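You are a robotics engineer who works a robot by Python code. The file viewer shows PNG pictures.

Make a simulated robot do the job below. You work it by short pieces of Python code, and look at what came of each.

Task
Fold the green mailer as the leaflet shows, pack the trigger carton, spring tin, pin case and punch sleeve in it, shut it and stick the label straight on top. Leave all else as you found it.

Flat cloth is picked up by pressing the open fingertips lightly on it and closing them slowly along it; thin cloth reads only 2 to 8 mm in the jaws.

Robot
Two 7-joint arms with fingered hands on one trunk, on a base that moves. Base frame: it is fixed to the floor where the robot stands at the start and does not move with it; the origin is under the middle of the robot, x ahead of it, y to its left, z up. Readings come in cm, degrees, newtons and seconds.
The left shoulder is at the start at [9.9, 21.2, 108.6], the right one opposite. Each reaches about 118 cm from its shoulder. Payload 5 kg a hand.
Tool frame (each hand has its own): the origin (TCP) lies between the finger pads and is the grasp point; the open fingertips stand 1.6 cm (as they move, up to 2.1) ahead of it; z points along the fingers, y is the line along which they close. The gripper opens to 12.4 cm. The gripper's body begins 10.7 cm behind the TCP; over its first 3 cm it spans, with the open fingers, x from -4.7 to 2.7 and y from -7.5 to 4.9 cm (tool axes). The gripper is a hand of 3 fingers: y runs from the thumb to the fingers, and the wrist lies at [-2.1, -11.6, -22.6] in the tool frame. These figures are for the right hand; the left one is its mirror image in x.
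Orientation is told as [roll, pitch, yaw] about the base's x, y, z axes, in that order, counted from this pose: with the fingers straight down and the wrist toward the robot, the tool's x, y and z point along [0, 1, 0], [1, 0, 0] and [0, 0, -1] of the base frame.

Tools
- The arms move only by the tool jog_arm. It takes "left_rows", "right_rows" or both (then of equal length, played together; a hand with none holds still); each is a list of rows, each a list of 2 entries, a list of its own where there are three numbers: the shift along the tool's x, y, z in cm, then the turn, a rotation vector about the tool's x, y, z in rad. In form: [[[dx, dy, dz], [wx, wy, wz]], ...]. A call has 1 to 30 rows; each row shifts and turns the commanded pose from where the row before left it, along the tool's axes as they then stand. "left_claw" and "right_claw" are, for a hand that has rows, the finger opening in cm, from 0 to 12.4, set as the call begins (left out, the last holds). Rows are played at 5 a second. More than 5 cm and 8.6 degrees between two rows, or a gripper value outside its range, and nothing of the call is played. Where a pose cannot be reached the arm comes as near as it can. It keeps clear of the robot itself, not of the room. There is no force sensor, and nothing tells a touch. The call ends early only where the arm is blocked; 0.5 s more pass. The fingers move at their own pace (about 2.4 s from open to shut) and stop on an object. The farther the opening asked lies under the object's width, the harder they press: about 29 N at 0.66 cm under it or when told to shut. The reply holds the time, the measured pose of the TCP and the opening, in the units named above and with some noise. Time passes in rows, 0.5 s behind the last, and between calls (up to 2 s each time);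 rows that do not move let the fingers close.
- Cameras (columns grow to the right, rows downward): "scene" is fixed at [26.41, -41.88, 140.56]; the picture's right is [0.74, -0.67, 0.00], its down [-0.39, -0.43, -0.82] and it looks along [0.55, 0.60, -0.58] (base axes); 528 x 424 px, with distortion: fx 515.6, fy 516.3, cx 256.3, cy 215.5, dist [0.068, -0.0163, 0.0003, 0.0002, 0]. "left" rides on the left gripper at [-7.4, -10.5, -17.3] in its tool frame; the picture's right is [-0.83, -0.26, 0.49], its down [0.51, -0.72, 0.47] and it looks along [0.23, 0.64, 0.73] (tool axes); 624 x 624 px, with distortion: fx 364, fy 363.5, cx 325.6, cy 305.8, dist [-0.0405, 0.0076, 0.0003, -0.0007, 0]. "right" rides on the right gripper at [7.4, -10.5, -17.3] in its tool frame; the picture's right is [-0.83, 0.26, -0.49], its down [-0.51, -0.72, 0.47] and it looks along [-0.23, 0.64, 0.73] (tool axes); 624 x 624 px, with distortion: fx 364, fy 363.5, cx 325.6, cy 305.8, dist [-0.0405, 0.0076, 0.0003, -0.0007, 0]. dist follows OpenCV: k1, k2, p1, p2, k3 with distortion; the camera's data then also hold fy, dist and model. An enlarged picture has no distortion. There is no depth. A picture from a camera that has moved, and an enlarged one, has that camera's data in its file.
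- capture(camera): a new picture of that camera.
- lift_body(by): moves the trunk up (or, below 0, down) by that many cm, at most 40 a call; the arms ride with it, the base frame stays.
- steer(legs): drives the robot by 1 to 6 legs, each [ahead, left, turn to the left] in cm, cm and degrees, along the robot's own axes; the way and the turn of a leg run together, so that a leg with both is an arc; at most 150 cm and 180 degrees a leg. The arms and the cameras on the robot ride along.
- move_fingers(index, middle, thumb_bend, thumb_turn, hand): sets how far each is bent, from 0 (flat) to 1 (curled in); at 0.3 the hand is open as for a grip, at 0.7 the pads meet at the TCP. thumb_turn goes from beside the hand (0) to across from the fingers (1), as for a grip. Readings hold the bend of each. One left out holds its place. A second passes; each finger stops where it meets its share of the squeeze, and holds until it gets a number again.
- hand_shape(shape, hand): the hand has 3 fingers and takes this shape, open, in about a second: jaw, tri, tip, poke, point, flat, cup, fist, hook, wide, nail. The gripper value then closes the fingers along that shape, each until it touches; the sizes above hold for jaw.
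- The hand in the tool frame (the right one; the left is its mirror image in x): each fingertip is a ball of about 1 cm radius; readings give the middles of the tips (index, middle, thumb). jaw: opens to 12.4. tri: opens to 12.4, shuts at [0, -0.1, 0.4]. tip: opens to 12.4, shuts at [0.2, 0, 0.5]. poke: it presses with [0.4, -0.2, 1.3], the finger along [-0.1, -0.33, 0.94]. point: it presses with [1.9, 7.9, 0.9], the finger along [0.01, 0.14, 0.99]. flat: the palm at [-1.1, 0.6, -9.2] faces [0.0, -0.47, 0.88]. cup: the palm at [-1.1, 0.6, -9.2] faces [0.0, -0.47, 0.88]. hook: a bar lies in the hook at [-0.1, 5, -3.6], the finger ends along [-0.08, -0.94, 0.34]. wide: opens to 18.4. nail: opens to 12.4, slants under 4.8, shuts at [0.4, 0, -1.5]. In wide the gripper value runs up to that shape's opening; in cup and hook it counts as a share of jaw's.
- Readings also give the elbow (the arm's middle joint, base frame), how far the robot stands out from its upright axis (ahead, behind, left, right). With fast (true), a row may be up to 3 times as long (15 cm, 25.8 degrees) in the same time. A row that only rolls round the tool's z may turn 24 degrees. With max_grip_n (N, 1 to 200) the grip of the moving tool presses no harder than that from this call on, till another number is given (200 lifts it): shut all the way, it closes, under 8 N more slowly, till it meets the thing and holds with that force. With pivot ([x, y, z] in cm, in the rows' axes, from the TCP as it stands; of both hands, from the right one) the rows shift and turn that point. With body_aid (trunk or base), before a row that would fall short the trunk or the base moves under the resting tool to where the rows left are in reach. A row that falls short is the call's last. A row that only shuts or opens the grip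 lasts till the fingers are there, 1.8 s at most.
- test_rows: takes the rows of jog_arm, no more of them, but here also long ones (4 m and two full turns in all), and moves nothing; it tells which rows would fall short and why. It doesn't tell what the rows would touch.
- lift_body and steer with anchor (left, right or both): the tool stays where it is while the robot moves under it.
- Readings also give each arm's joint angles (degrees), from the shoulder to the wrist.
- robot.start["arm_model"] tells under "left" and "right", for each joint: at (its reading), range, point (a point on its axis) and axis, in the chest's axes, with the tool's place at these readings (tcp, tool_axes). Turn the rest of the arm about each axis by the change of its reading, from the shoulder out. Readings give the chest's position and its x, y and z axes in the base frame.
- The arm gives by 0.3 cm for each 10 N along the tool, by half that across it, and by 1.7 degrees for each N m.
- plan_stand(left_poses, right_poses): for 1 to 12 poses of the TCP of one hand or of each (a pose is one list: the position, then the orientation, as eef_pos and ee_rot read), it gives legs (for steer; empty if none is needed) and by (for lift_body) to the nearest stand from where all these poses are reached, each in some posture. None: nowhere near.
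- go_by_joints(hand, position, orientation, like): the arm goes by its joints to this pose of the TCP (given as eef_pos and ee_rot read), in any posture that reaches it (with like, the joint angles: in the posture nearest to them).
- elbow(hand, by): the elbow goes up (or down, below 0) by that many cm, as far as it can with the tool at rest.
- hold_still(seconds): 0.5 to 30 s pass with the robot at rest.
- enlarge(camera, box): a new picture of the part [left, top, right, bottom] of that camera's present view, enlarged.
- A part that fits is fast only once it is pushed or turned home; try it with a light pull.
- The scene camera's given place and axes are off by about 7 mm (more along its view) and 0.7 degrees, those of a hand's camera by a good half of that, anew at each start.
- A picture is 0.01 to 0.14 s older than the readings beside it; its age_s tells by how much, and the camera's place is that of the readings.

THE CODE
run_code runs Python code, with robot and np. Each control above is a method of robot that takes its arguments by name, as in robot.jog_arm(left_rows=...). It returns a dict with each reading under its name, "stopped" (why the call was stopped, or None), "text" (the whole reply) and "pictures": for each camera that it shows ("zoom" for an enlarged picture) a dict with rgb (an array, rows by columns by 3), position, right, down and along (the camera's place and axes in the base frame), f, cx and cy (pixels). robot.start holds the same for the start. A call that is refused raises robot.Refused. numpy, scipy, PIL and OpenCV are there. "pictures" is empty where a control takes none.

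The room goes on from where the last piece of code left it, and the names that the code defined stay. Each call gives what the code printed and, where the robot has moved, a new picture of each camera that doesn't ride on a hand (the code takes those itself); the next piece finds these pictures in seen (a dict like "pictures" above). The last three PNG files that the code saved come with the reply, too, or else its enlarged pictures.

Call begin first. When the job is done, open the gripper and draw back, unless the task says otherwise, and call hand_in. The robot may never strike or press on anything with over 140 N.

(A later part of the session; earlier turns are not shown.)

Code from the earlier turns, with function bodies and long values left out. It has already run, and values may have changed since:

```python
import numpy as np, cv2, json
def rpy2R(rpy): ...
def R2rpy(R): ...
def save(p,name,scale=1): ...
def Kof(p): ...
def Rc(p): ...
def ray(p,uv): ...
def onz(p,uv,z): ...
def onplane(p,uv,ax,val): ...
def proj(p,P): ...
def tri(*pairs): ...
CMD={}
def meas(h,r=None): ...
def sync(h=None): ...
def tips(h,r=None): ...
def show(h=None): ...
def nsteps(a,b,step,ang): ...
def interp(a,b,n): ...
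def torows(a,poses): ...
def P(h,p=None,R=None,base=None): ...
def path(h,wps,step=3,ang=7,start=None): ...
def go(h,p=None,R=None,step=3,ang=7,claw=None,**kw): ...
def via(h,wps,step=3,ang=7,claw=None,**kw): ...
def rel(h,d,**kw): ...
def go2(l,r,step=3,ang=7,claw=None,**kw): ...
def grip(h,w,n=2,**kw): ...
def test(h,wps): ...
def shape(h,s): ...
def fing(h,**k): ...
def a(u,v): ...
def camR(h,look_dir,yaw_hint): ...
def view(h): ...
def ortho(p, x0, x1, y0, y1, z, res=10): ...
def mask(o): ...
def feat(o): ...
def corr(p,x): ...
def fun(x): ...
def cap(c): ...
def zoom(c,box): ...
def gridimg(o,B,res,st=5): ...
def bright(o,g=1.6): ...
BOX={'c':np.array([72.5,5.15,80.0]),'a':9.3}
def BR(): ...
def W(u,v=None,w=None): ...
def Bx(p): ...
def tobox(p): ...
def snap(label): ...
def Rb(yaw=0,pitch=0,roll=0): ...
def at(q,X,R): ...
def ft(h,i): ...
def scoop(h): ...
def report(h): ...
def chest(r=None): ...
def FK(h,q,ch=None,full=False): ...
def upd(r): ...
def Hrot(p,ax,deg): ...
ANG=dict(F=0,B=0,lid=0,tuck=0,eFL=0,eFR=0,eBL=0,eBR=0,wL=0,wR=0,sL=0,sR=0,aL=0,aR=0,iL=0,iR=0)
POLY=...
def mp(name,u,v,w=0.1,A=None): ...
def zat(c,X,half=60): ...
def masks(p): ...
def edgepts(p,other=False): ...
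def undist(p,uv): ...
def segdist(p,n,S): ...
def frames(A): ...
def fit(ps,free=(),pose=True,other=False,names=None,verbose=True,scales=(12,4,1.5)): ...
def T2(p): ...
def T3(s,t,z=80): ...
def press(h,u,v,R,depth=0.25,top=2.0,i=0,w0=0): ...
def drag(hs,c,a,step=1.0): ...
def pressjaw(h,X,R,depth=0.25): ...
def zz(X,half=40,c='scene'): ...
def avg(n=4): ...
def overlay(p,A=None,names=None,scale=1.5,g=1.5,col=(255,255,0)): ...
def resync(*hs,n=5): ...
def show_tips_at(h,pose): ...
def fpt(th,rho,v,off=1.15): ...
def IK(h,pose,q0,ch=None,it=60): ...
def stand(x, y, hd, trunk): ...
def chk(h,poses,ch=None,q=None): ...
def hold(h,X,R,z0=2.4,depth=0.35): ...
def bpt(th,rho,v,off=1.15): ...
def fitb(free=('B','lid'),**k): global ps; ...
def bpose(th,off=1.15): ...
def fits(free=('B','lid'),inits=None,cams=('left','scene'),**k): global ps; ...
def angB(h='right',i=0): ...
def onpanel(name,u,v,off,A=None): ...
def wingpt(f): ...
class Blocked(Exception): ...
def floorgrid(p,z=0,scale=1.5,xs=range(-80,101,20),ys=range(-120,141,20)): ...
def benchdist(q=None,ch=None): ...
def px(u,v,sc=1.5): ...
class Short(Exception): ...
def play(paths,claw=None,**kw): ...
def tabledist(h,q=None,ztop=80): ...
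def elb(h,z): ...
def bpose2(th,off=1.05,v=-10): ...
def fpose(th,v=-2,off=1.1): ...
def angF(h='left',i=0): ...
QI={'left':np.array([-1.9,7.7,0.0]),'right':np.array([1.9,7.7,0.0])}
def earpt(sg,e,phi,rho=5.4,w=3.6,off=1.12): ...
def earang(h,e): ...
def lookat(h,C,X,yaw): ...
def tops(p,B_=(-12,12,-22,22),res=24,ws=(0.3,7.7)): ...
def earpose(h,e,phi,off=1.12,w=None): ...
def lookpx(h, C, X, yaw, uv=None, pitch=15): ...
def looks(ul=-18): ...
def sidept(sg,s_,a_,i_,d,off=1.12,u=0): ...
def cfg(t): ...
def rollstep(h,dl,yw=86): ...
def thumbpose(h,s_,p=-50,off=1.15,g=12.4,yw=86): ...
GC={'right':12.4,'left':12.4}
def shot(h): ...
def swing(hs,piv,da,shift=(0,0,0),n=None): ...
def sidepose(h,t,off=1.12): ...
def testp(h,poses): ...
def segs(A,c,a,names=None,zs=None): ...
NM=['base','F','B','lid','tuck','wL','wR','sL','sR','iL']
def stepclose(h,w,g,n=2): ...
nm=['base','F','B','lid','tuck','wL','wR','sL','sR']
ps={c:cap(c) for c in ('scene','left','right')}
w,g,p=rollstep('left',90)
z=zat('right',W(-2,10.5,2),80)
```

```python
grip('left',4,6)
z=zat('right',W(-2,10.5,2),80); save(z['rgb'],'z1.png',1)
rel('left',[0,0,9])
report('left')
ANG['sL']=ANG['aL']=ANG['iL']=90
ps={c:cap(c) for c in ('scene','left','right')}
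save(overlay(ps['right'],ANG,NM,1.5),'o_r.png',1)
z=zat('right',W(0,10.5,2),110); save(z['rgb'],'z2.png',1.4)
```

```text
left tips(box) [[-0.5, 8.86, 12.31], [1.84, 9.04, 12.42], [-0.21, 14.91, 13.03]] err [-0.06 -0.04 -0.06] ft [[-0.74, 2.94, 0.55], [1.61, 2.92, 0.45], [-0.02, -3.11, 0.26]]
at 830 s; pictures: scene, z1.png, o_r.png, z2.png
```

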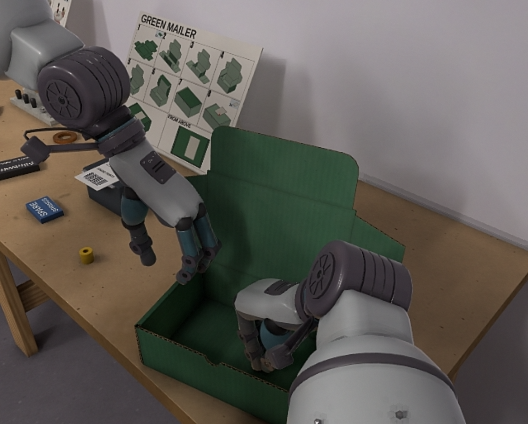

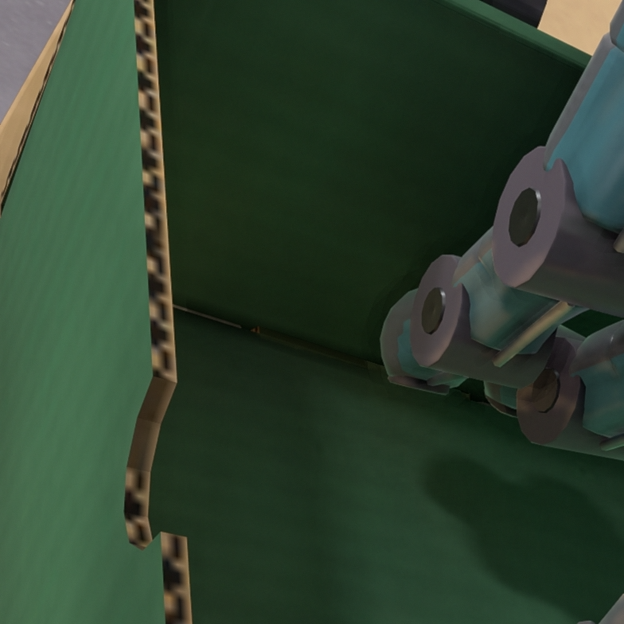

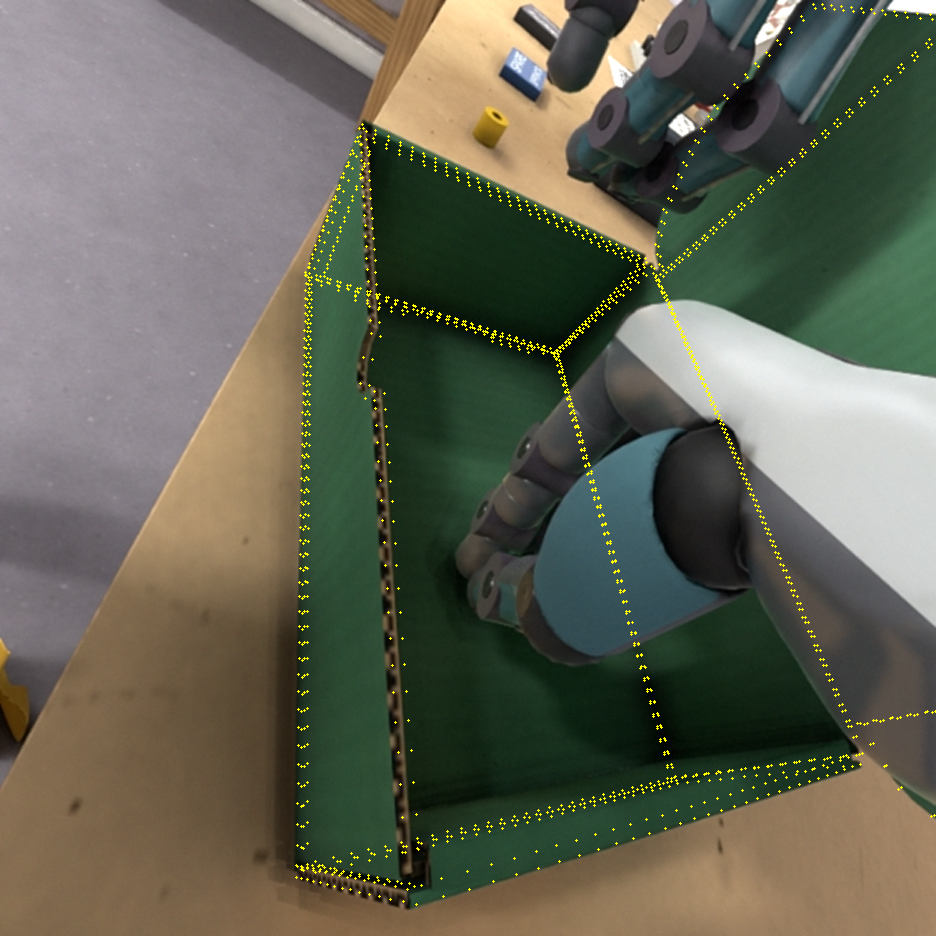

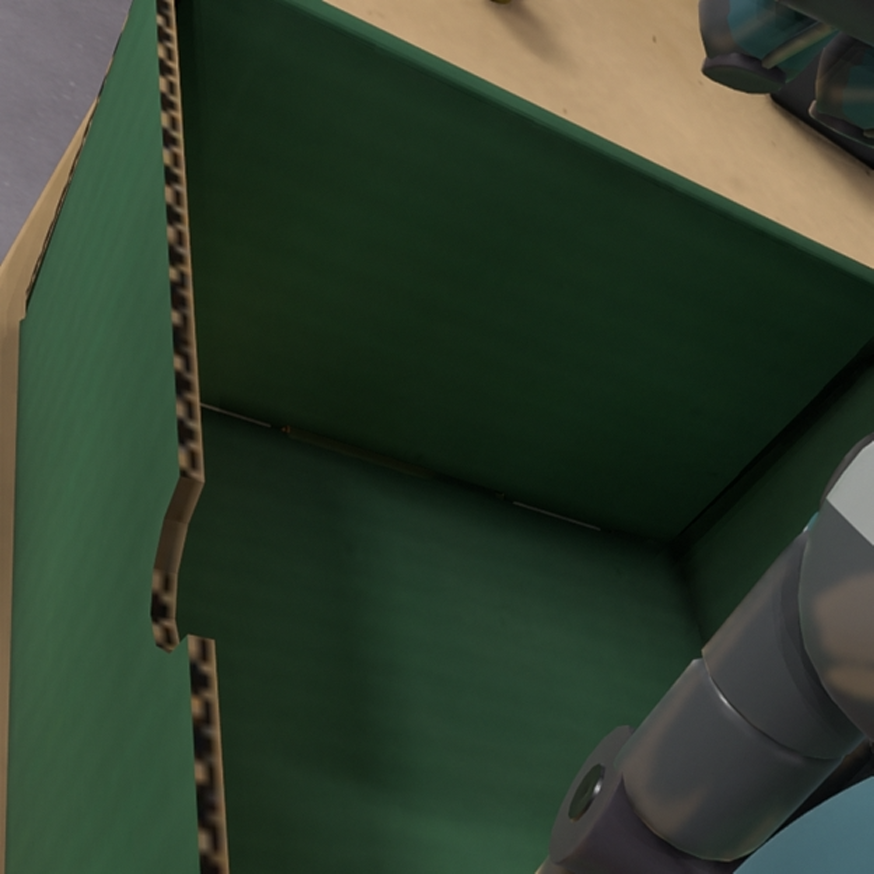

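```python
show('left');show('right')
go('left',W(-6,17,18),CMD['left'][1],step=3)
show('left')
rel('right',[0,0,3],) 
go('right',W(-3,-4,13),CMD['right'][1],step=3)
show('right')
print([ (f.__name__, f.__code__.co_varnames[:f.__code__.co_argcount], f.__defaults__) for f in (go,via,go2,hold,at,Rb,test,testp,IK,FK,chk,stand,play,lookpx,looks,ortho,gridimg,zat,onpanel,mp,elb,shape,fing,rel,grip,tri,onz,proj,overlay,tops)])
```

```text
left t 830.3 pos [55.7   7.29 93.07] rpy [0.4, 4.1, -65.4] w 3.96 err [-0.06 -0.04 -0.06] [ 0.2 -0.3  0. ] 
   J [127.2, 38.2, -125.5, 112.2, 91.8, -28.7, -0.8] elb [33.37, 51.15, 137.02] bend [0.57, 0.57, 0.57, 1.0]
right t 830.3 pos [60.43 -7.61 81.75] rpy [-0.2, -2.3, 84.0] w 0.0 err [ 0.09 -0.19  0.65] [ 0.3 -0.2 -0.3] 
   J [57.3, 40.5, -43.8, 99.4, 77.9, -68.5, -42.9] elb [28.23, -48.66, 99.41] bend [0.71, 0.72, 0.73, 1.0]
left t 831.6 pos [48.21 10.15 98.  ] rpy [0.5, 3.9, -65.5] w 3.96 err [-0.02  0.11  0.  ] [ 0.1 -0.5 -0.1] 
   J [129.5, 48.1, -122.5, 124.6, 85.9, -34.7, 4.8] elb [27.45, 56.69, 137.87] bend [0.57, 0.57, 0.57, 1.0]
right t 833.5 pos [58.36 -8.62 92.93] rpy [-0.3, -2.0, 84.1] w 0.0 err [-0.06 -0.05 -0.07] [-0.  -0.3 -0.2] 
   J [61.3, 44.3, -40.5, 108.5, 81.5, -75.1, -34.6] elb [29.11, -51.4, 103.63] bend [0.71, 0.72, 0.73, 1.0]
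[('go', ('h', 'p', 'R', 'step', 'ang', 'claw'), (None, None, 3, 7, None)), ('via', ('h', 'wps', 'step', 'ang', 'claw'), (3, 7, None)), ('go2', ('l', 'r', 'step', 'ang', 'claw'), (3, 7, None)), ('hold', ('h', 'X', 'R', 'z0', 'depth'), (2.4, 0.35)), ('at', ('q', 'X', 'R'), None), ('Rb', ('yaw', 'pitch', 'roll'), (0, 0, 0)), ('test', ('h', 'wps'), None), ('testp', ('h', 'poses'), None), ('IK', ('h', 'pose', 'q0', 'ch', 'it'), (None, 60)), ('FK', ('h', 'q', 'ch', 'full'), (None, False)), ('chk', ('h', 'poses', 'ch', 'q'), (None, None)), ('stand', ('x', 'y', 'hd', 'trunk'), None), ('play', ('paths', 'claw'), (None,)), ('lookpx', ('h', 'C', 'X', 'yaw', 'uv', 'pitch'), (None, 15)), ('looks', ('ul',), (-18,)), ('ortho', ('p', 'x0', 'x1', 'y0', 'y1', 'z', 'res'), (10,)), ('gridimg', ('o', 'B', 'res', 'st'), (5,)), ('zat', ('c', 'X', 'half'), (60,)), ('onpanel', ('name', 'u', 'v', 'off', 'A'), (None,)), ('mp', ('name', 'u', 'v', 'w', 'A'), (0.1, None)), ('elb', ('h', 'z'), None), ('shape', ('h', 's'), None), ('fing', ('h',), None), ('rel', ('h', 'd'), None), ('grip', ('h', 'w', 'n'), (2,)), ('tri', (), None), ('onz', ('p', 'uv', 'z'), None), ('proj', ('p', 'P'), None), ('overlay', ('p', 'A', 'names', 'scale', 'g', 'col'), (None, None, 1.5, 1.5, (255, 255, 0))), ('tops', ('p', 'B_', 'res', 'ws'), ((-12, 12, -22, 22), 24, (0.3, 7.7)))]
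at 834 s; pictures: scene
```

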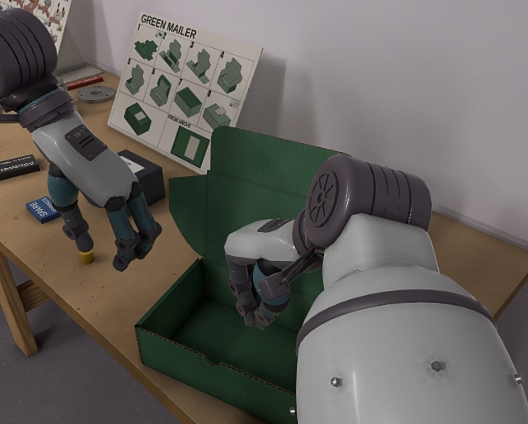

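```python
z=zoom('scene',[120,50,210,140]); save(z['rgb'],'z1.png',1.5)
z=zoom('scene',[160,85,250,175]); save(z['rgb'],'z2.png',1.5)
z=zoom('scene',[105,5,275,175]); save(z['rgb'],'z3.png',1.5)
```

```text
at 834 s; pictures: z1.png, z2.png, z3.png
```

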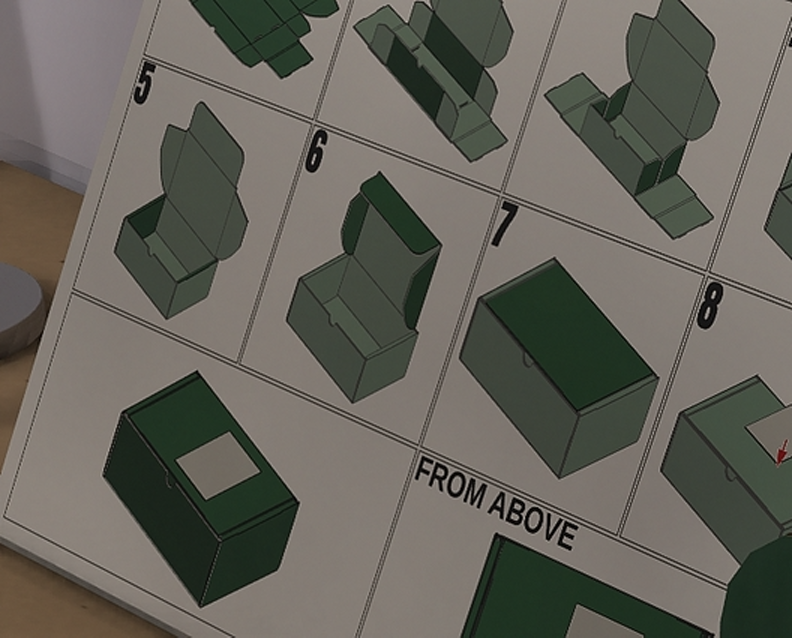

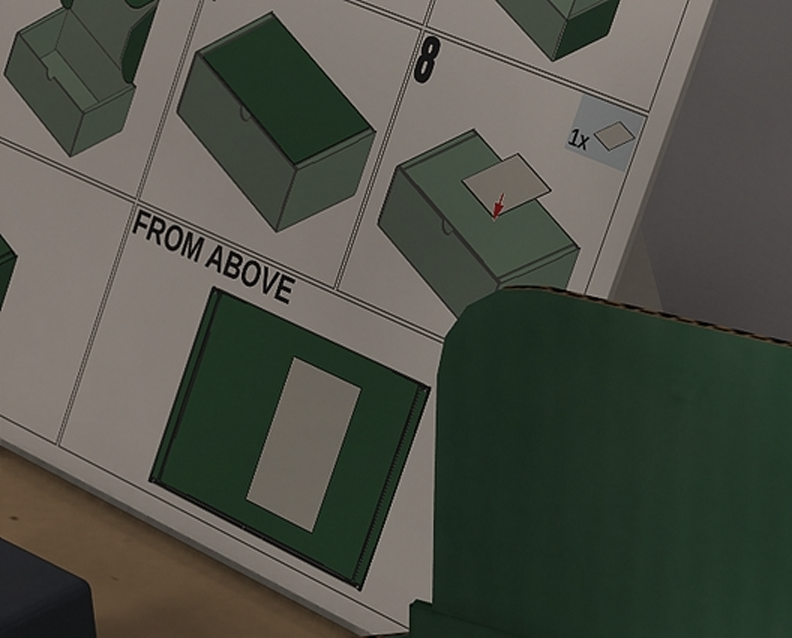

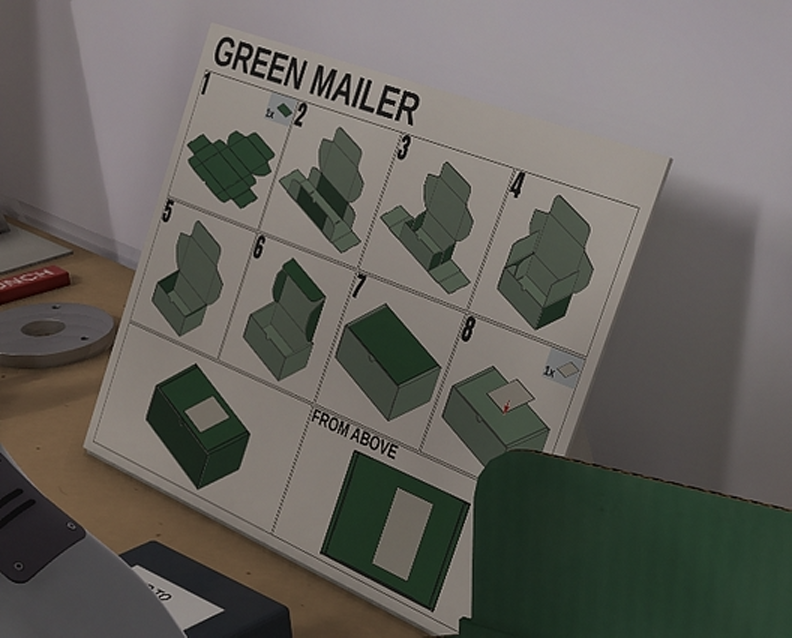

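```python
go('left',[48,18,100],rpy2R([0,-5,-10]),step=3,ang=7)
show('left')
go('right',[50,-14,98],rpy2R([0,-5,25]),step=3,ang=7)
show('right')
print(QI)
shape('left','point'); shape('right','point')
print(tips('left'),tips('right'))
ps={c:cap(c) for c in ('scene','left','right')}
save(ps['left']['rgb'],'l.png',1.3);save(ps['right']['rgb'],'r.png',1.3)
```

```text
left t 835.8 pos [ 47.95  17.89 100.08] rpy [-0.1, -5.0, -10.2] w 3.96 err [-0.05 -0.11  0.08] [-0.1  0.  -0.2] 
   J [121.3, 60.7, -114.2, 139.8, 38.0, -62.5, 79.8] elb [19.83, 62.56, 132.47] bend [0.57, 0.57, 0.57, 1.0]
right t 838.2 pos [ 50.17 -14.2   98.12] rpy [0.1, -5.3, 25.0] w 0.0 err [ 0.17 -0.2   0.12] [ 0.2 -0.2  0. ] 
   J [45.3, 54.5, -30.2, 139.5, 39.5, -79.4, 38.3] elb [19.13, -58.13, 103.78] bend [0.71, 0.72, 0.73, 1.0]
{'left': array([-1.9,  7.7,  0. ]), 'right': array([1.9, 7.7, 0. ])}
[[ 55.3   14.78 100.76]
 [ 46.73  19.54 106.91]
 [ 50.85  15.08 103.59]] [[ 56.7   -8.99  99.  ]
 [ 49.47 -16.1  104.68]
 [ 52.4  -10.49 101.75]]
at 841 s; pictures: scene, l.png, r.png
```

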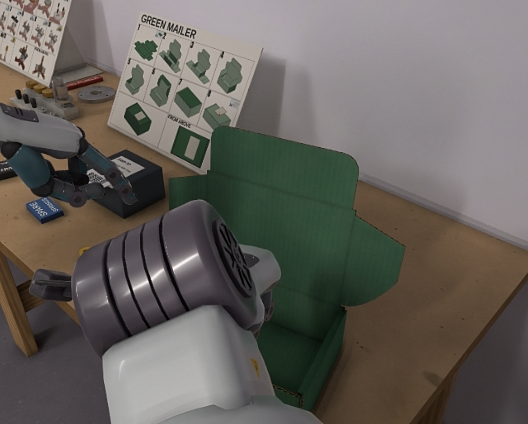

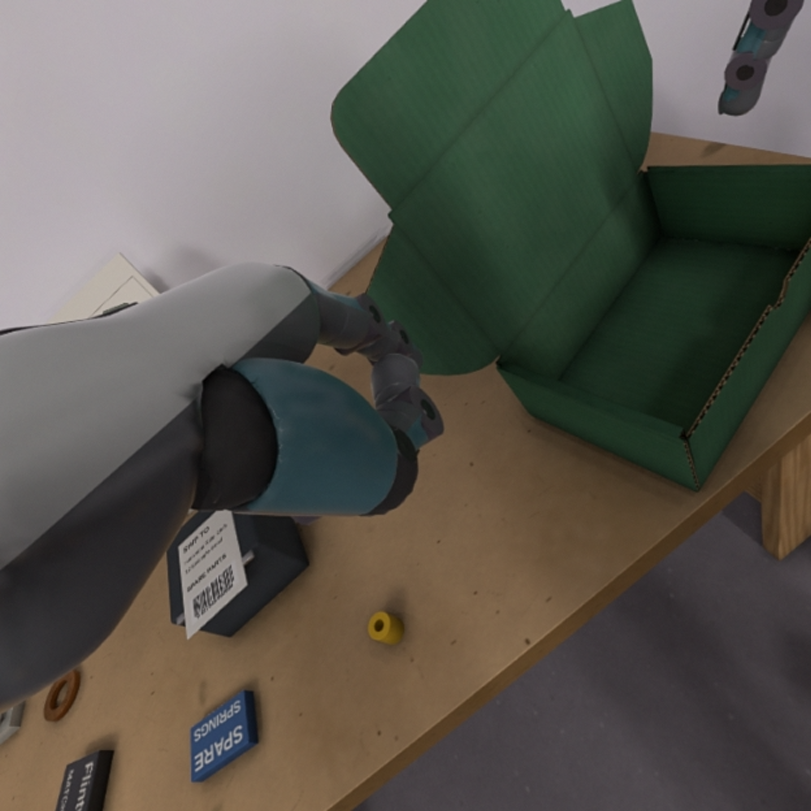

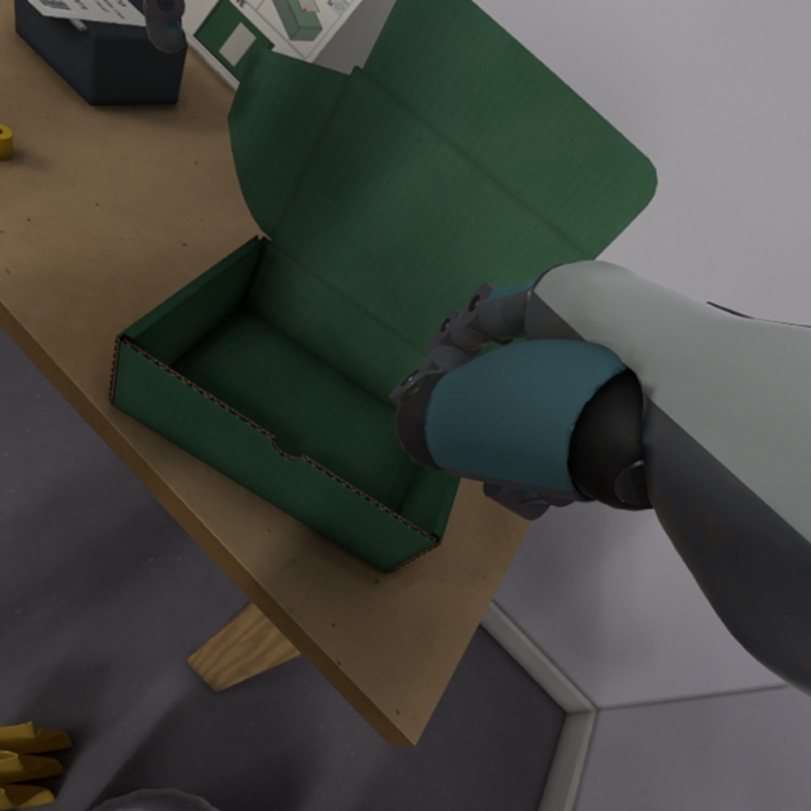

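```python
fit(list(ps.values()),free=('B','lid','wL','wR','F','tuck'),other=True,names=['base','F','B','lid','tuck','wL','wR','sL','sR'],scales=(6,3,1.5))
shape('left','jaw'); shape('right','jaw')
elb('left',108); show('left')
grip('left',5,3); grip('right',5,3)
wl=(W(0,11.7,14),Rb(-84,0)); wr=(W(0,-11.7,14),Rb(84,0))
go2(wl,wr)
show('left');show('right')
print(BOX)
```

```text
fit c [59.74 -3.73 80.  ] a 20.44 table [59.31 -8.09] {'B': 83.2, 'lid': 0.9, 'wL': 1.8, 'wR': 4.2, 'F': 88.8, 'tuck': 1.6} med 0.50 inl 0.75
left elbow [14.95, 59.77, 108.27] [61.6, 55.0, -46.9, 139.8, 37.5, -83.3, 51.9]
left t 846.4 pos [ 48.    17.96 100.05] rpy [0.1, -5.1, -10.2] w 11.76 err [ 0.   -0.04  0.05] [ 0.1 -0.1 -0.2] 
   J [61.6, 55.0, -46.9, 139.8, 37.5, -83.3, 51.9] elb [14.95, 59.77, 108.27] bend [0.32, 0.3, 0.34, 0.97]
left t 855.2 pos [55.54  7.18 94.06] rpy [0.4, 0.1, -63.5] w 4.96 err [-0.11 -0.06  0.06] [ 0.3 -0.3  0.1] 
   J [72.2, 41.3, -56.9, 113.8, 69.6, -68.3, -8.4] elb [25.13, 52.34, 107.1] bend [0.54, 0.54, 0.55, 1.0]
right t 855.2 pos [ 63.87 -14.76  93.86] rpy [0.1, -0.3, 104.4] w 4.89 err [ 0.05 -0.07 -0.14] [ 0.3  0.2 -0. ] 
   J [69.4, 42.2, -41.9, 92.2, 93.3, -88.9, -62.2] elb [33.33, -49.41, 106.39] bend [0.54, 0.54, 0.54, 1.0]
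{'c': array([59.74, -3.73, 80.  ]), 'a': np.float64(20.437594229294426)}
at 855 s; pictures: scene
```

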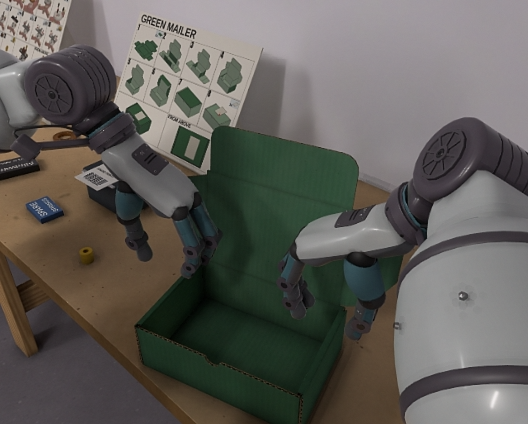

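```python
go2((W(0.5,11.7,5.3),Rb(-86,0)),(W(0.5,-11.7,5.3),Rb(86,0)),step=2)
r=robot.jog_arm(left_rows=[[[0,0,0],[0,0,0]]]*6,right_rows=[[[0,0,0],[0,0,0]]]*6,left_claw=0.0,right_claw=0.0,max_grip_n=14); upd(r)
report('left');report('right')
c0=BOX['c'].copy(); a0=BOX['a']
c1=np.array(T3(63.5,-5,80.)); a1=4.2
print(c1)
def carry(c0,a0,c1,a1,n=8,lift=0.6):
    P={}
    for h in ('left','right'):
        p,R=CMD[h][0].copy(),CMD[h][1].copy()
        L=[(p+[0,0,lift],R)]
        for k in range(1,n+1):
            f=k/n; Rz=rpy2R([0,0,(a1-a0)*f])@rpy2R([0,0,0]).T
            L.append((c0+(c1-c0)*f+Rz@(p-c0)+[0,0,lift],Rz@R))
        L.append((L[-1][0]-[0,0,lift],L[-1][1]))
        P[h]=L
    return P
P=carry(c0,a0,c1,a1)
print(testp('left',P['left']),testp('right',P['right']))
play(P)
BOX['c']=c1; BOX['a']=a1
report('left');report('right');show('left');show('right')
```

```text
left tips(box) [[-0.18, 10.47, 4.7], [2.06, 10.37, 4.82], [0.48, 12.84, 4.89]] err [ 0.01  0.04 -0.11] ft [[-0.78, 1.22, 0.48], [1.45, 1.46, 0.37], [0.03, -1.11, 0.3]]
right tips(box) [[-0.49, -10.72, 4.8], [1.93, -10.78, 4.97], [0.16, -13.32, 5.05]] err [-0.13 -0.14  0.01] ft [[0.89, 1.0, 0.5], [-1.53, 1.11, 0.33], [0.06, -1.55, 0.27]]
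[63.7  -0.34 80.  ]
every row is in reach
every row is in reach
None None
left tips(box) [[-0.16, 10.44, 4.96], [2.13, 10.46, 4.9], [0.49, 12.82, 5.16]] err [0.03 0.01 0.15] ft [[-0.78, 1.22, 0.48], [1.51, 1.35, 0.55], [0.03, -1.11, 0.3]]
right tips(box) [[-0.34, -10.76, 4.95], [2.08, -10.82, 5.12], [0.31, -13.36, 5.18]] err [-0.01 -0.12  0.15] ft [[0.89, 1.0, 0.5], [-1.53, 1.11, 0.33], [0.06, -1.55, 0.27]]
left t 863.4 pos [63.37 11.38 85.45] rpy [0.4, 0.3, -82.0] w 0.72 err [0.03 0.01 0.15] [ 0.4 -0.4 -0.2] 
   J [73.4, 36.2, -59.4, 90.9, 85.2, -68.1, -46.1] elb [28.01, 48.97, 105.87] bend [0.69, 0.67, 0.68, 1.0]
right t 863.4 pos [ 65.04 -12.09  85.45] rpy [0.2, -0.1, 90.2] w 0.39 err [-0.01 -0.12  0.15] [0.1 0.2 0. ] 
   J [63.1, 40.3, -43.1, 91.4, 84.2, -76.5, -53.2] elb [30.76, -48.71, 102.51] bend [0.7, 0.69, 0.67, 1.0]
at 863 s; pictures: scene
```

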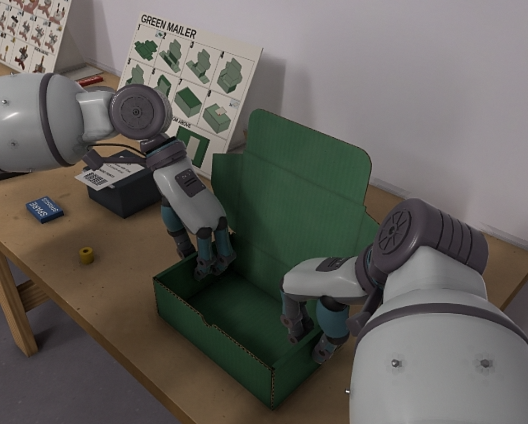

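```python
r=robot.jog_arm(left_rows=[[[0,0,0],[0,0,0]]]*5,right_rows=[[[0,0,0],[0,0,0]]]*5,left_claw=4.0,right_claw=4.0,max_grip_n=200); upd(r)
go2((W(0,11.7,13),Rb(-86,0)),(W(0,-11.7,13),Rb(86,0)),step=2.5)
go2((W(-2,24,20),Rb(-80,-10)),(W(-1,-2.5,13),Rb(80,0)),step=3)
grip('right',9.5,5)
shape('left','point')
ps={c:cap(c) for c in ('scene','left','right')}
fit(list(ps.values()),free=('B','lid','wL','wR','F','tuck'),other=True,names=['base','F','B','lid','tuck','wL','wR','sL','sR'],scales=(6,3,1.5))
for c in ps: save(overlay(ps[c],ANG,NM,2 if c=='scene' else 1.3),'o_'+c+'.png',1)
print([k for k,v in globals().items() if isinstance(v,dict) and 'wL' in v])
report('right')
```

```text
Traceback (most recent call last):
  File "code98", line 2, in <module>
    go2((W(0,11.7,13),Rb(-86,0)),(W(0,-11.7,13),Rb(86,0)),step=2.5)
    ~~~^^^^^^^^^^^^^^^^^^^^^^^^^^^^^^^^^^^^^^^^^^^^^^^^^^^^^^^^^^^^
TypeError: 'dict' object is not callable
at 866 s; pictures: scene
```

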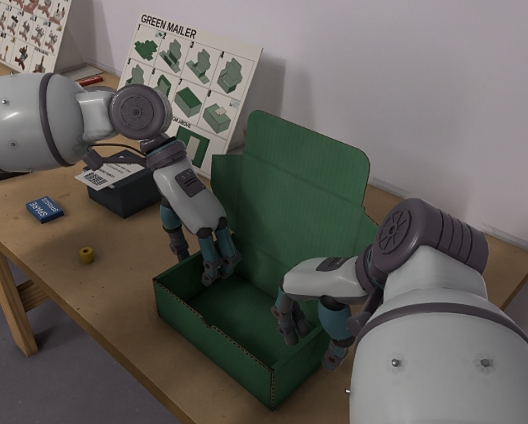

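```python
import dis,types
def names(co):
    s=set(co.co_names)
    for c in co.co_consts:
        if isinstance(c,types.CodeType): s|=names(c)
    return s
for k,v in list(globals().items()):
    if isinstance(v,types.FunctionType) and 'P' in names(v.__code__): print(k)
print(names(go2.__code__), names(go.__code__))
dis.dis(go)
```

```text
path
go2
test
{'interp', 'play', 'max', 'P', 'nsteps', 'CMD'} {'play', 'path'}
 57           RESUME                   0

 58           LOAD_GLOBAL              1 (play + NULL)
              LOAD_FAST                0 (h)
              LOAD_GLOBAL              3 (path + NULL)
              LOAD_FAST_LOAD_FAST      1 (h, p)
              LOAD_FAST                2 (R)
              BUILD_TUPLE              2
              BUILD_LIST               1
              LOAD_FAST_LOAD_FAST     52 (step, ang)
              CALL                     4
              BUILD_MAP                1
              LOAD_FAST_LOAD_FAST      5 (h, claw)
              BUILD_MAP                1
              BUILD_TUPLE              2
              BUILD_MAP                0
              LOAD_FAST                6 (kw)
              DICT_MERGE               1
              CALL_FUNCTION_EX         1
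              RETURN_VALUE
at 866 s; pictures: none, as the robot has not moved
```

```python
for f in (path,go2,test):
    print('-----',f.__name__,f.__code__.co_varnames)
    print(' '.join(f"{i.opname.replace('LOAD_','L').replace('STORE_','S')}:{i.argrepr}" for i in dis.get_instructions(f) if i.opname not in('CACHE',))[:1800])
print(type(CMD['left']),CMD['left'])
```

```text
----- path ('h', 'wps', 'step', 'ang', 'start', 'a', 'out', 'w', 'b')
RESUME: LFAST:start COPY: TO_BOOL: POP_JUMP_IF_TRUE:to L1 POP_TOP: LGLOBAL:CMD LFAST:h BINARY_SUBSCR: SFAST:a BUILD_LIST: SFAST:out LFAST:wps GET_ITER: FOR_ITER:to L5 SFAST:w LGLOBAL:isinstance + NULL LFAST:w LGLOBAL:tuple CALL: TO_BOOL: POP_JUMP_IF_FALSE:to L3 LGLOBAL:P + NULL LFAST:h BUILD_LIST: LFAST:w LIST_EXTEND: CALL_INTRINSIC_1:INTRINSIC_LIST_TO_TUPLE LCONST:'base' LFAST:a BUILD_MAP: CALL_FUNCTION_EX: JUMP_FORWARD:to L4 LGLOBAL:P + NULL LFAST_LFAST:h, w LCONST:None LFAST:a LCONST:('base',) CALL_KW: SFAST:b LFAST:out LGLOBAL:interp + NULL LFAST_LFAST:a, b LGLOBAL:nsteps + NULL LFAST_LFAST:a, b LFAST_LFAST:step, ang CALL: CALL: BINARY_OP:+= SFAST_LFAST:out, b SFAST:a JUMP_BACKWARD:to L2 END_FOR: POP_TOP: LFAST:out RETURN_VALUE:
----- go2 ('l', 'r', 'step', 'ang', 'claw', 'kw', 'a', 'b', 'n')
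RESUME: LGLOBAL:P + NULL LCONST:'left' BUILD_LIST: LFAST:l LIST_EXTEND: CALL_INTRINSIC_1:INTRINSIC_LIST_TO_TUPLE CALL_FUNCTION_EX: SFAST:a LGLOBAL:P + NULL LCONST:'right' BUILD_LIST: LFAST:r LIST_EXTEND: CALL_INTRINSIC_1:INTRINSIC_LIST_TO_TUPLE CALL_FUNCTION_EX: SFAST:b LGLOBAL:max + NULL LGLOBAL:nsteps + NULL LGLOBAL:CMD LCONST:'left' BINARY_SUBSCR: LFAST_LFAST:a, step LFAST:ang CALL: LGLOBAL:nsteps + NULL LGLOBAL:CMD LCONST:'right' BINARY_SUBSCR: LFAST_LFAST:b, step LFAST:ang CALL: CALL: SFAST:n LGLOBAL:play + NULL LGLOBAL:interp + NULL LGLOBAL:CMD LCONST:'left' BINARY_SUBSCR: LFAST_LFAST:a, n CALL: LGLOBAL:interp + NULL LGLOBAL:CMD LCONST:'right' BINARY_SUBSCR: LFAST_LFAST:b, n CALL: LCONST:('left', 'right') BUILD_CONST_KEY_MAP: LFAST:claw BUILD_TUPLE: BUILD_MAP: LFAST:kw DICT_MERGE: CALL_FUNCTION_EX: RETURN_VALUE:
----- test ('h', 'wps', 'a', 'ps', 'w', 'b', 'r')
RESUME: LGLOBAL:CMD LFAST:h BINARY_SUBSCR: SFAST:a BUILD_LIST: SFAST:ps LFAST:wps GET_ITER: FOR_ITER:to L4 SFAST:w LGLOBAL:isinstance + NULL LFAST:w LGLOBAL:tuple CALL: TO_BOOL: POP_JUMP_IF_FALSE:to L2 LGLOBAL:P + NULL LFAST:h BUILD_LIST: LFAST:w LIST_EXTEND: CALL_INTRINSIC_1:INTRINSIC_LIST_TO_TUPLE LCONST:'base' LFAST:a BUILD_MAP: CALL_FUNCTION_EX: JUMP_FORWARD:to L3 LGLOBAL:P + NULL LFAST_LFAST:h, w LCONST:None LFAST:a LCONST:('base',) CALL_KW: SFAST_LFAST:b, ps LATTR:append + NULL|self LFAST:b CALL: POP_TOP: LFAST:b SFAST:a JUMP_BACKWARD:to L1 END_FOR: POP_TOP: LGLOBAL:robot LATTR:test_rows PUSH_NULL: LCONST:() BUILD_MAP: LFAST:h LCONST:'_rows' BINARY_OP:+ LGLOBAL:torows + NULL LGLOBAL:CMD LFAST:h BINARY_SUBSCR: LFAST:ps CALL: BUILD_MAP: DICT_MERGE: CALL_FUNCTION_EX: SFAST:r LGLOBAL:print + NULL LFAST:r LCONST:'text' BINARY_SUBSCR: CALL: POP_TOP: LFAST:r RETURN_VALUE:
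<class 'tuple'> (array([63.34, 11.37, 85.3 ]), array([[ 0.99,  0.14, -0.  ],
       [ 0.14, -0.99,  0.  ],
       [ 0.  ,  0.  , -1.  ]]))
at 866 s; pictures: none, as the robot has not moved
```

```python
def P(h,p=None,R=None,base=None):
    b=base or CMD[h]
    p=b[0] if p is None else np.array(p,float)
    if R is None: R=b[1]
    R=np.array(R,float)
    if R.shape==(3,): R=rpy2R(R)
    return (np.array(p,float),R)
FUNCS={k:v for k,v in globals().items() if isinstance(v,types.FunctionType)}
print(sorted(FUNCS))
go2((W(0,11.7,13),Rb(-86,0)),(W(0,-11.7,13),Rb(86,0)),step=2.5)
go2((W(-2,24,20),Rb(-80,-10)),(W(-1,-2.5,13),Rb(80,0)),step=3)
grip('right',9.5,5)
shape('left','point')
ps={c:cap(c) for c in ('scene','left','right')}
fit(list(ps.values()),free=('B','lid','wL','wR','F','tuck'),other=True,names=['base','F','B','lid','tuck','wL','wR','sL','sR'],scales=(6,3,1.5))
for c in ps: save(overlay(ps[c],ANG,NM,2 if c=='scene' else 1.3),'o_'+c+'.png',1)
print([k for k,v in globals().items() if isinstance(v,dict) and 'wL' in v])
report('right')
```

```text
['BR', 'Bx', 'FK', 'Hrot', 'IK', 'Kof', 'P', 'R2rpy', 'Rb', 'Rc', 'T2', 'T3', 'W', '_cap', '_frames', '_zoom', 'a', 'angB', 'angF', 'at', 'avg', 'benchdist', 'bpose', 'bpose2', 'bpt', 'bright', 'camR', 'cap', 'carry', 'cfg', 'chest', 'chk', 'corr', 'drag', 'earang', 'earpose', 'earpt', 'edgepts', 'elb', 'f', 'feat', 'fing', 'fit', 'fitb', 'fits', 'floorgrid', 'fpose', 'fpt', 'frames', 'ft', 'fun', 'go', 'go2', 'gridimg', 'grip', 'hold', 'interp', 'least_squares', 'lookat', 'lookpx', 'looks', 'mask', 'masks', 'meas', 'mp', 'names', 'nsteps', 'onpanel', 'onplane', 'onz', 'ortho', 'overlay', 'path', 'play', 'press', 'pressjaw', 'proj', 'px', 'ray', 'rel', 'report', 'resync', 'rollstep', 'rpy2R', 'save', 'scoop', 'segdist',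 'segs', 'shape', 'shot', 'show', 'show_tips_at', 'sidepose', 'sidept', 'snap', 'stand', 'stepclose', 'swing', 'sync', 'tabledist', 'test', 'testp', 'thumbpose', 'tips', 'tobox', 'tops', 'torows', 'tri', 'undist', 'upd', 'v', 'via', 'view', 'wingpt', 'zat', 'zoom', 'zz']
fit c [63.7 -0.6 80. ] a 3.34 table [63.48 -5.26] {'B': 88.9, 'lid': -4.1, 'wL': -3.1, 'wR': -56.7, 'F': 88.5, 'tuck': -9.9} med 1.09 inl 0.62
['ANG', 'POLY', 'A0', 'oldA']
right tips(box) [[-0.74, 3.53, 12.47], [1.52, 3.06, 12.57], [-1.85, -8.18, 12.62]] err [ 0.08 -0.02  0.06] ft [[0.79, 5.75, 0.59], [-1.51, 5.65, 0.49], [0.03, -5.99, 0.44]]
at 873 s; pictures: scene, o_scene.png, o_left.png, o_right.png
```

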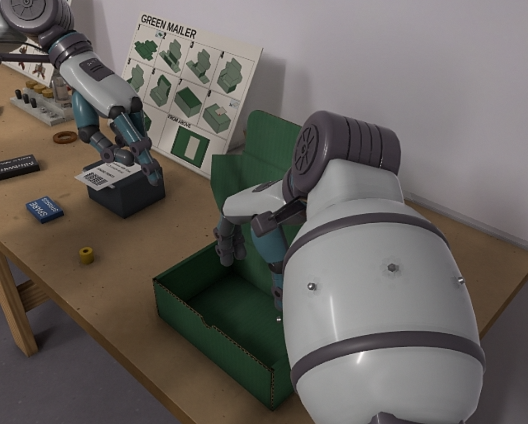

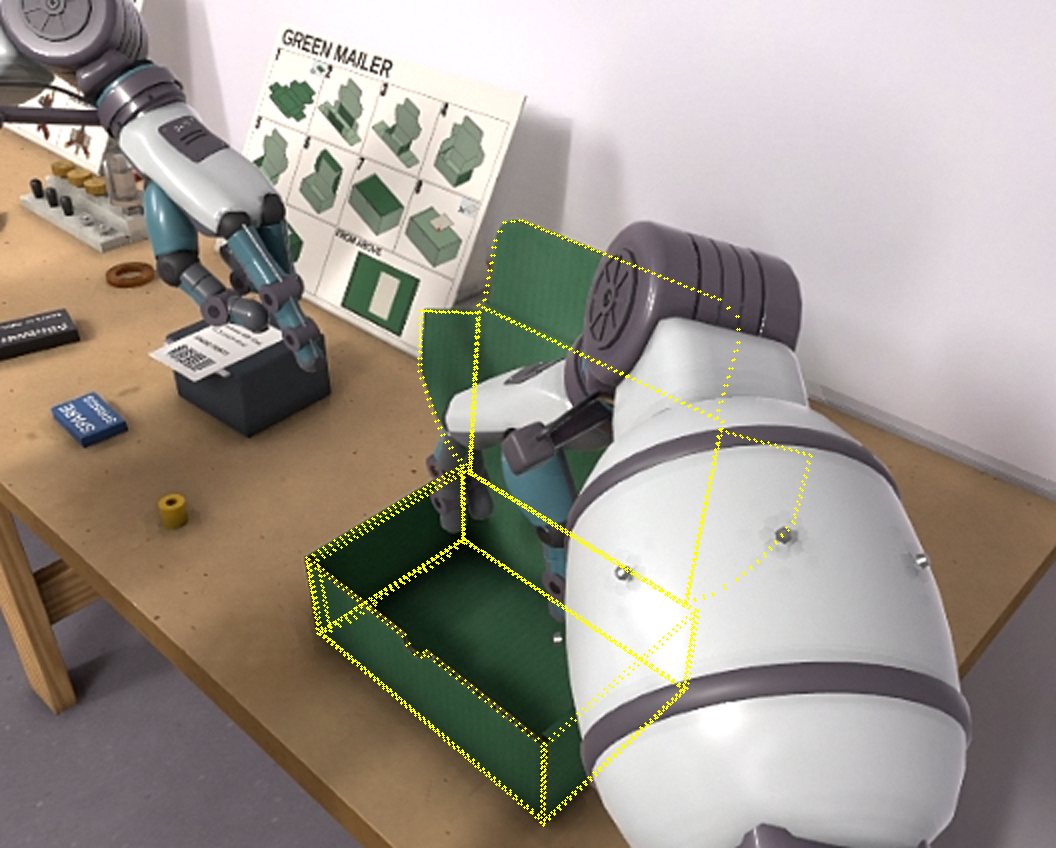

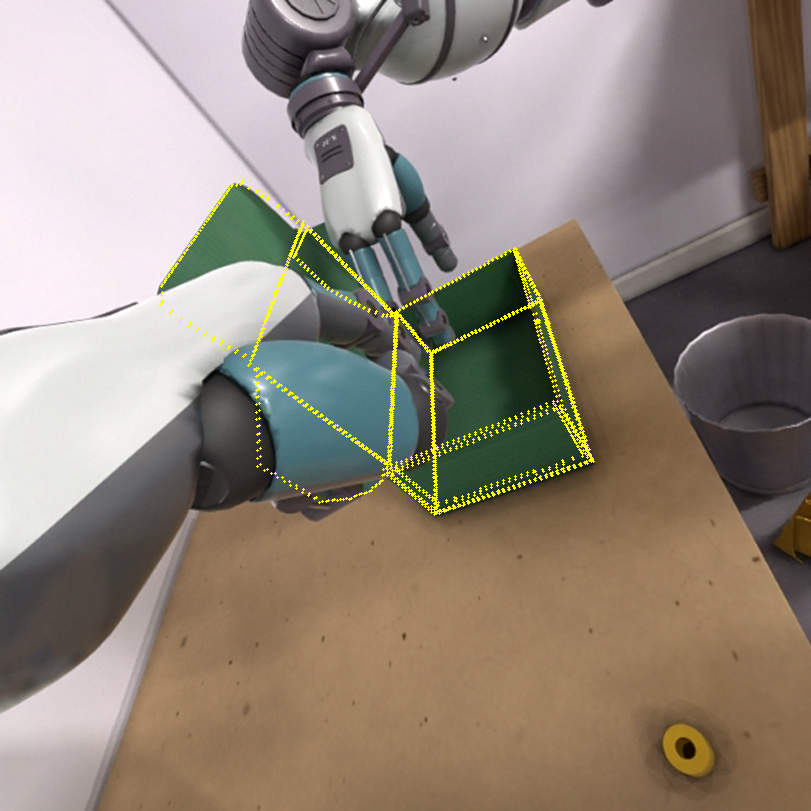

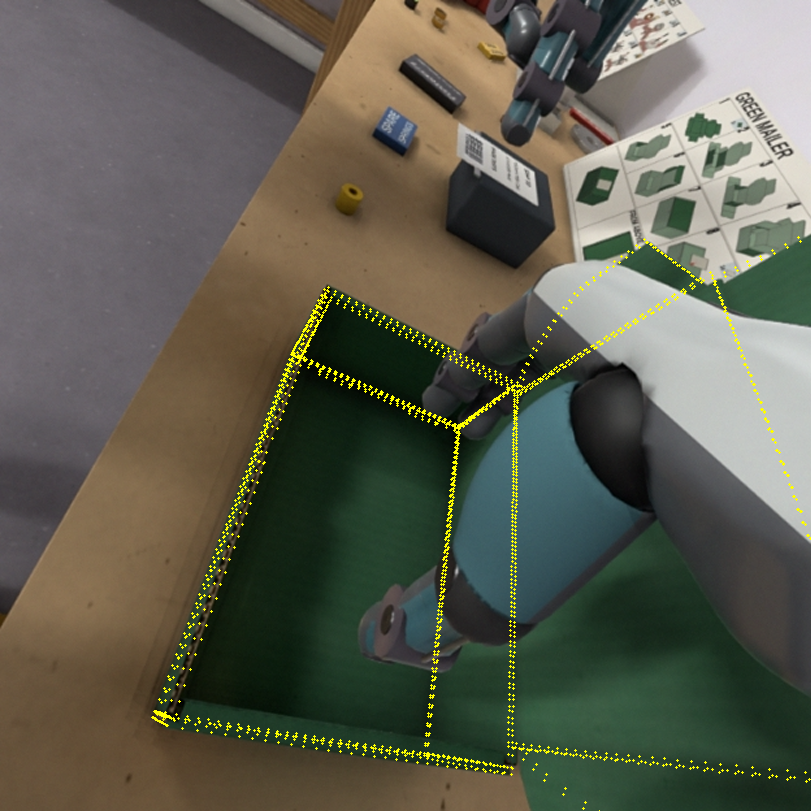

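```python
ANG['wR']=2.0; ANG['tuck']=0.; ANG['B']=84.5; ANG['lid']=0.; ANG['wL']=0.
print(np.round(POLY['wL'],2).tolist()); print(np.round(POLY['tuck'],2).tolist())
go('right',W(-0.5,-2.3,2.6),Rb(80,0),step=2); report('right')
for w_ in (1.9,1.55,1.25):
    go('right',W(-0.5,-2.3,w_),Rb(80,0)); report('right')
for uu in (15.6,20,24,28,30.8): print(uu,Bx(mp('lid',uu,11,0.135)).round(2))
```

```text
[[15.9, 11.0], [16.3, 13.0], [17.5, 14.6], [19.5, 16.3], [22.2, 17.87], [27.7, 17.87], [30.15, 11.0]]
[[30.8, -10.55], [30.8, 10.55], [36.0, 10.55], [37.5, 10.0], [38.05, 8.5], [38.05, -8.5], [37.5, -10.0], [36.0, -10.55]]
right tips(box) [[-0.35, 3.42, 2.18], [1.9, 2.93, 2.27], [-1.56, -8.28, 2.31]] err [-0.02 -0.09  0.16] ft [[0.79, 5.75, 0.59], [-1.51, 5.65, 0.49], [0.03, -5.99, 0.44]]
right tips(box) [[-0.19, 3.24, 1.45], [2.06, 2.75, 1.54], [-1.4, -8.46, 1.58]] err [ 0.15 -0.26  0.13] ft [[0.79, 5.75, 0.59], [-1.51, 5.65, 0.49], [0.03, -5.99, 0.44]]
right tips(box) [[-0.26, 3.35, 1.31], [1.99, 2.87, 1.41], [-1.48, -8.35, 1.38]] err [ 0.07 -0.15  0.31] ft [[0.79, 5.75, 0.59], [-1.51, 5.65, 0.49], [0.03, -5.99, 0.44]]
right tips(box) [[-0.27, 3.39, 1.29], [1.96, 2.85, 1.5], [-1.49, -8.31, 1.3]] err [ 0.05 -0.12  0.56] ft [[0.79, 5.75, 0.59], [-1.5, 5.6, 0.38], [0.03, -5.99, 0.44]]
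15.6 [-54.41  14.8  -72.04]
20 [-53.99  14.77 -67.66]
24 [-53.61  14.75 -63.68]
28 [-53.22  14.73 -59.69]
30.8 [-52.96  14.71 -56.91]
at 877 s; pictures: scene
```

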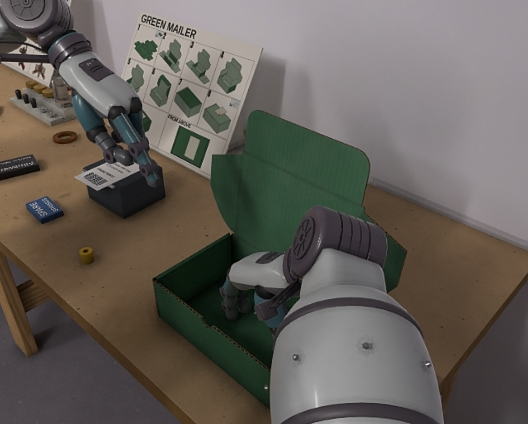

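```python
def ipose(h,uvw,R): return at(QI[h],W(*uvw),R)
RL=Rb(-85,-15)
print(mp('lid',24.2,11,0.135).round(2), ft('left',0))
wps=[ipose('left',(4,22,18),RL),ipose('left',(12.3,22,16.5),RL),ipose('left',(12.3,15.5,16.5),RL)]
test('left',wps)
via('left',wps,step=2.5); report('left'); show('left')
via('left',[ipose('left',(8,15.6,16.5),RL),ipose('left',(5.6,15.3,16.5),RL)],step=0.8); report('left'); report('right')
ps={c:cap(c) for c in ('scene','left','right')}
ANG['wL']=45
fit(list(ps.values()),free=('lid','wL'),other=True,names=['base','F','B','lid','tuck','wL','wR','sL','sR'],scales=(12,6,3,1.5))
for c in ps: save(overlay(ps[c],ANG,NM,2 if c=='scene' else 1.3),'o_'+c+'.png',1)
```

```text
[ 9.34 11.   16.52] [-1.92  7.81  0.  ]
every row is in reach
left fingertips at the last pose, as now bent (base frame): [[75.1, 15.5, 96.6], [76.8, 26.0, 101.1], [74.0, 20.1, 98.7]]
left tips(box) [[12.39, 15.37, 16.47], [14.66, 25.87, 20.89], [11.59, 20.16, 18.52]] err [ 0.07 -0.01 -0.04] ft [[-1.92, 7.81, 0.0], [1.34, -0.96, -6.89], [-2.26, 3.66, -3.23]]
left t 880.2 pos [75.94 23.22 94.47] rpy [0.3, -14.9, -81.4] w 0.0 err [ 0.07 -0.01 -0.04] [ 0.1 -0.3  0.3] 
   J [80.4, 33.1, -48.1, 63.2, 104.6, -77.6, -70.9] elb [31.89, 47.55, 109.8] bend [0.28, 1.0, 1.0, 0.86]
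left tips(box) [[5.79, 15.38, 16.69], [7.99, 25.72, 21.14], [4.89, 20.03, 18.75]] err [0.08 0.06 0.2 ] ft [[-1.79, 7.69, -0.03], [1.34, -0.96, -6.89], [-2.26, 3.66, -3.23]]
right tips(box) [[-0.21, 3.39, 1.46], [2.0, 2.75, 1.48], [-1.33, -7.8, 1.4]] err [ 0.12 -0.02  0.61] ft [[0.82, 5.65, 0.43], [-1.47, 5.41, 0.43], [-0.01, -5.56, 0.42]]
fit c [63.7  -0.63 80.  ] a 3.47 table [63.48 -5.29] {'lid': 20.9, 'wL': 16.2} med 1.23 inl 0.59
at 883 s; pictures: scene, o_scene.png, o_left.png, o_right.png
```

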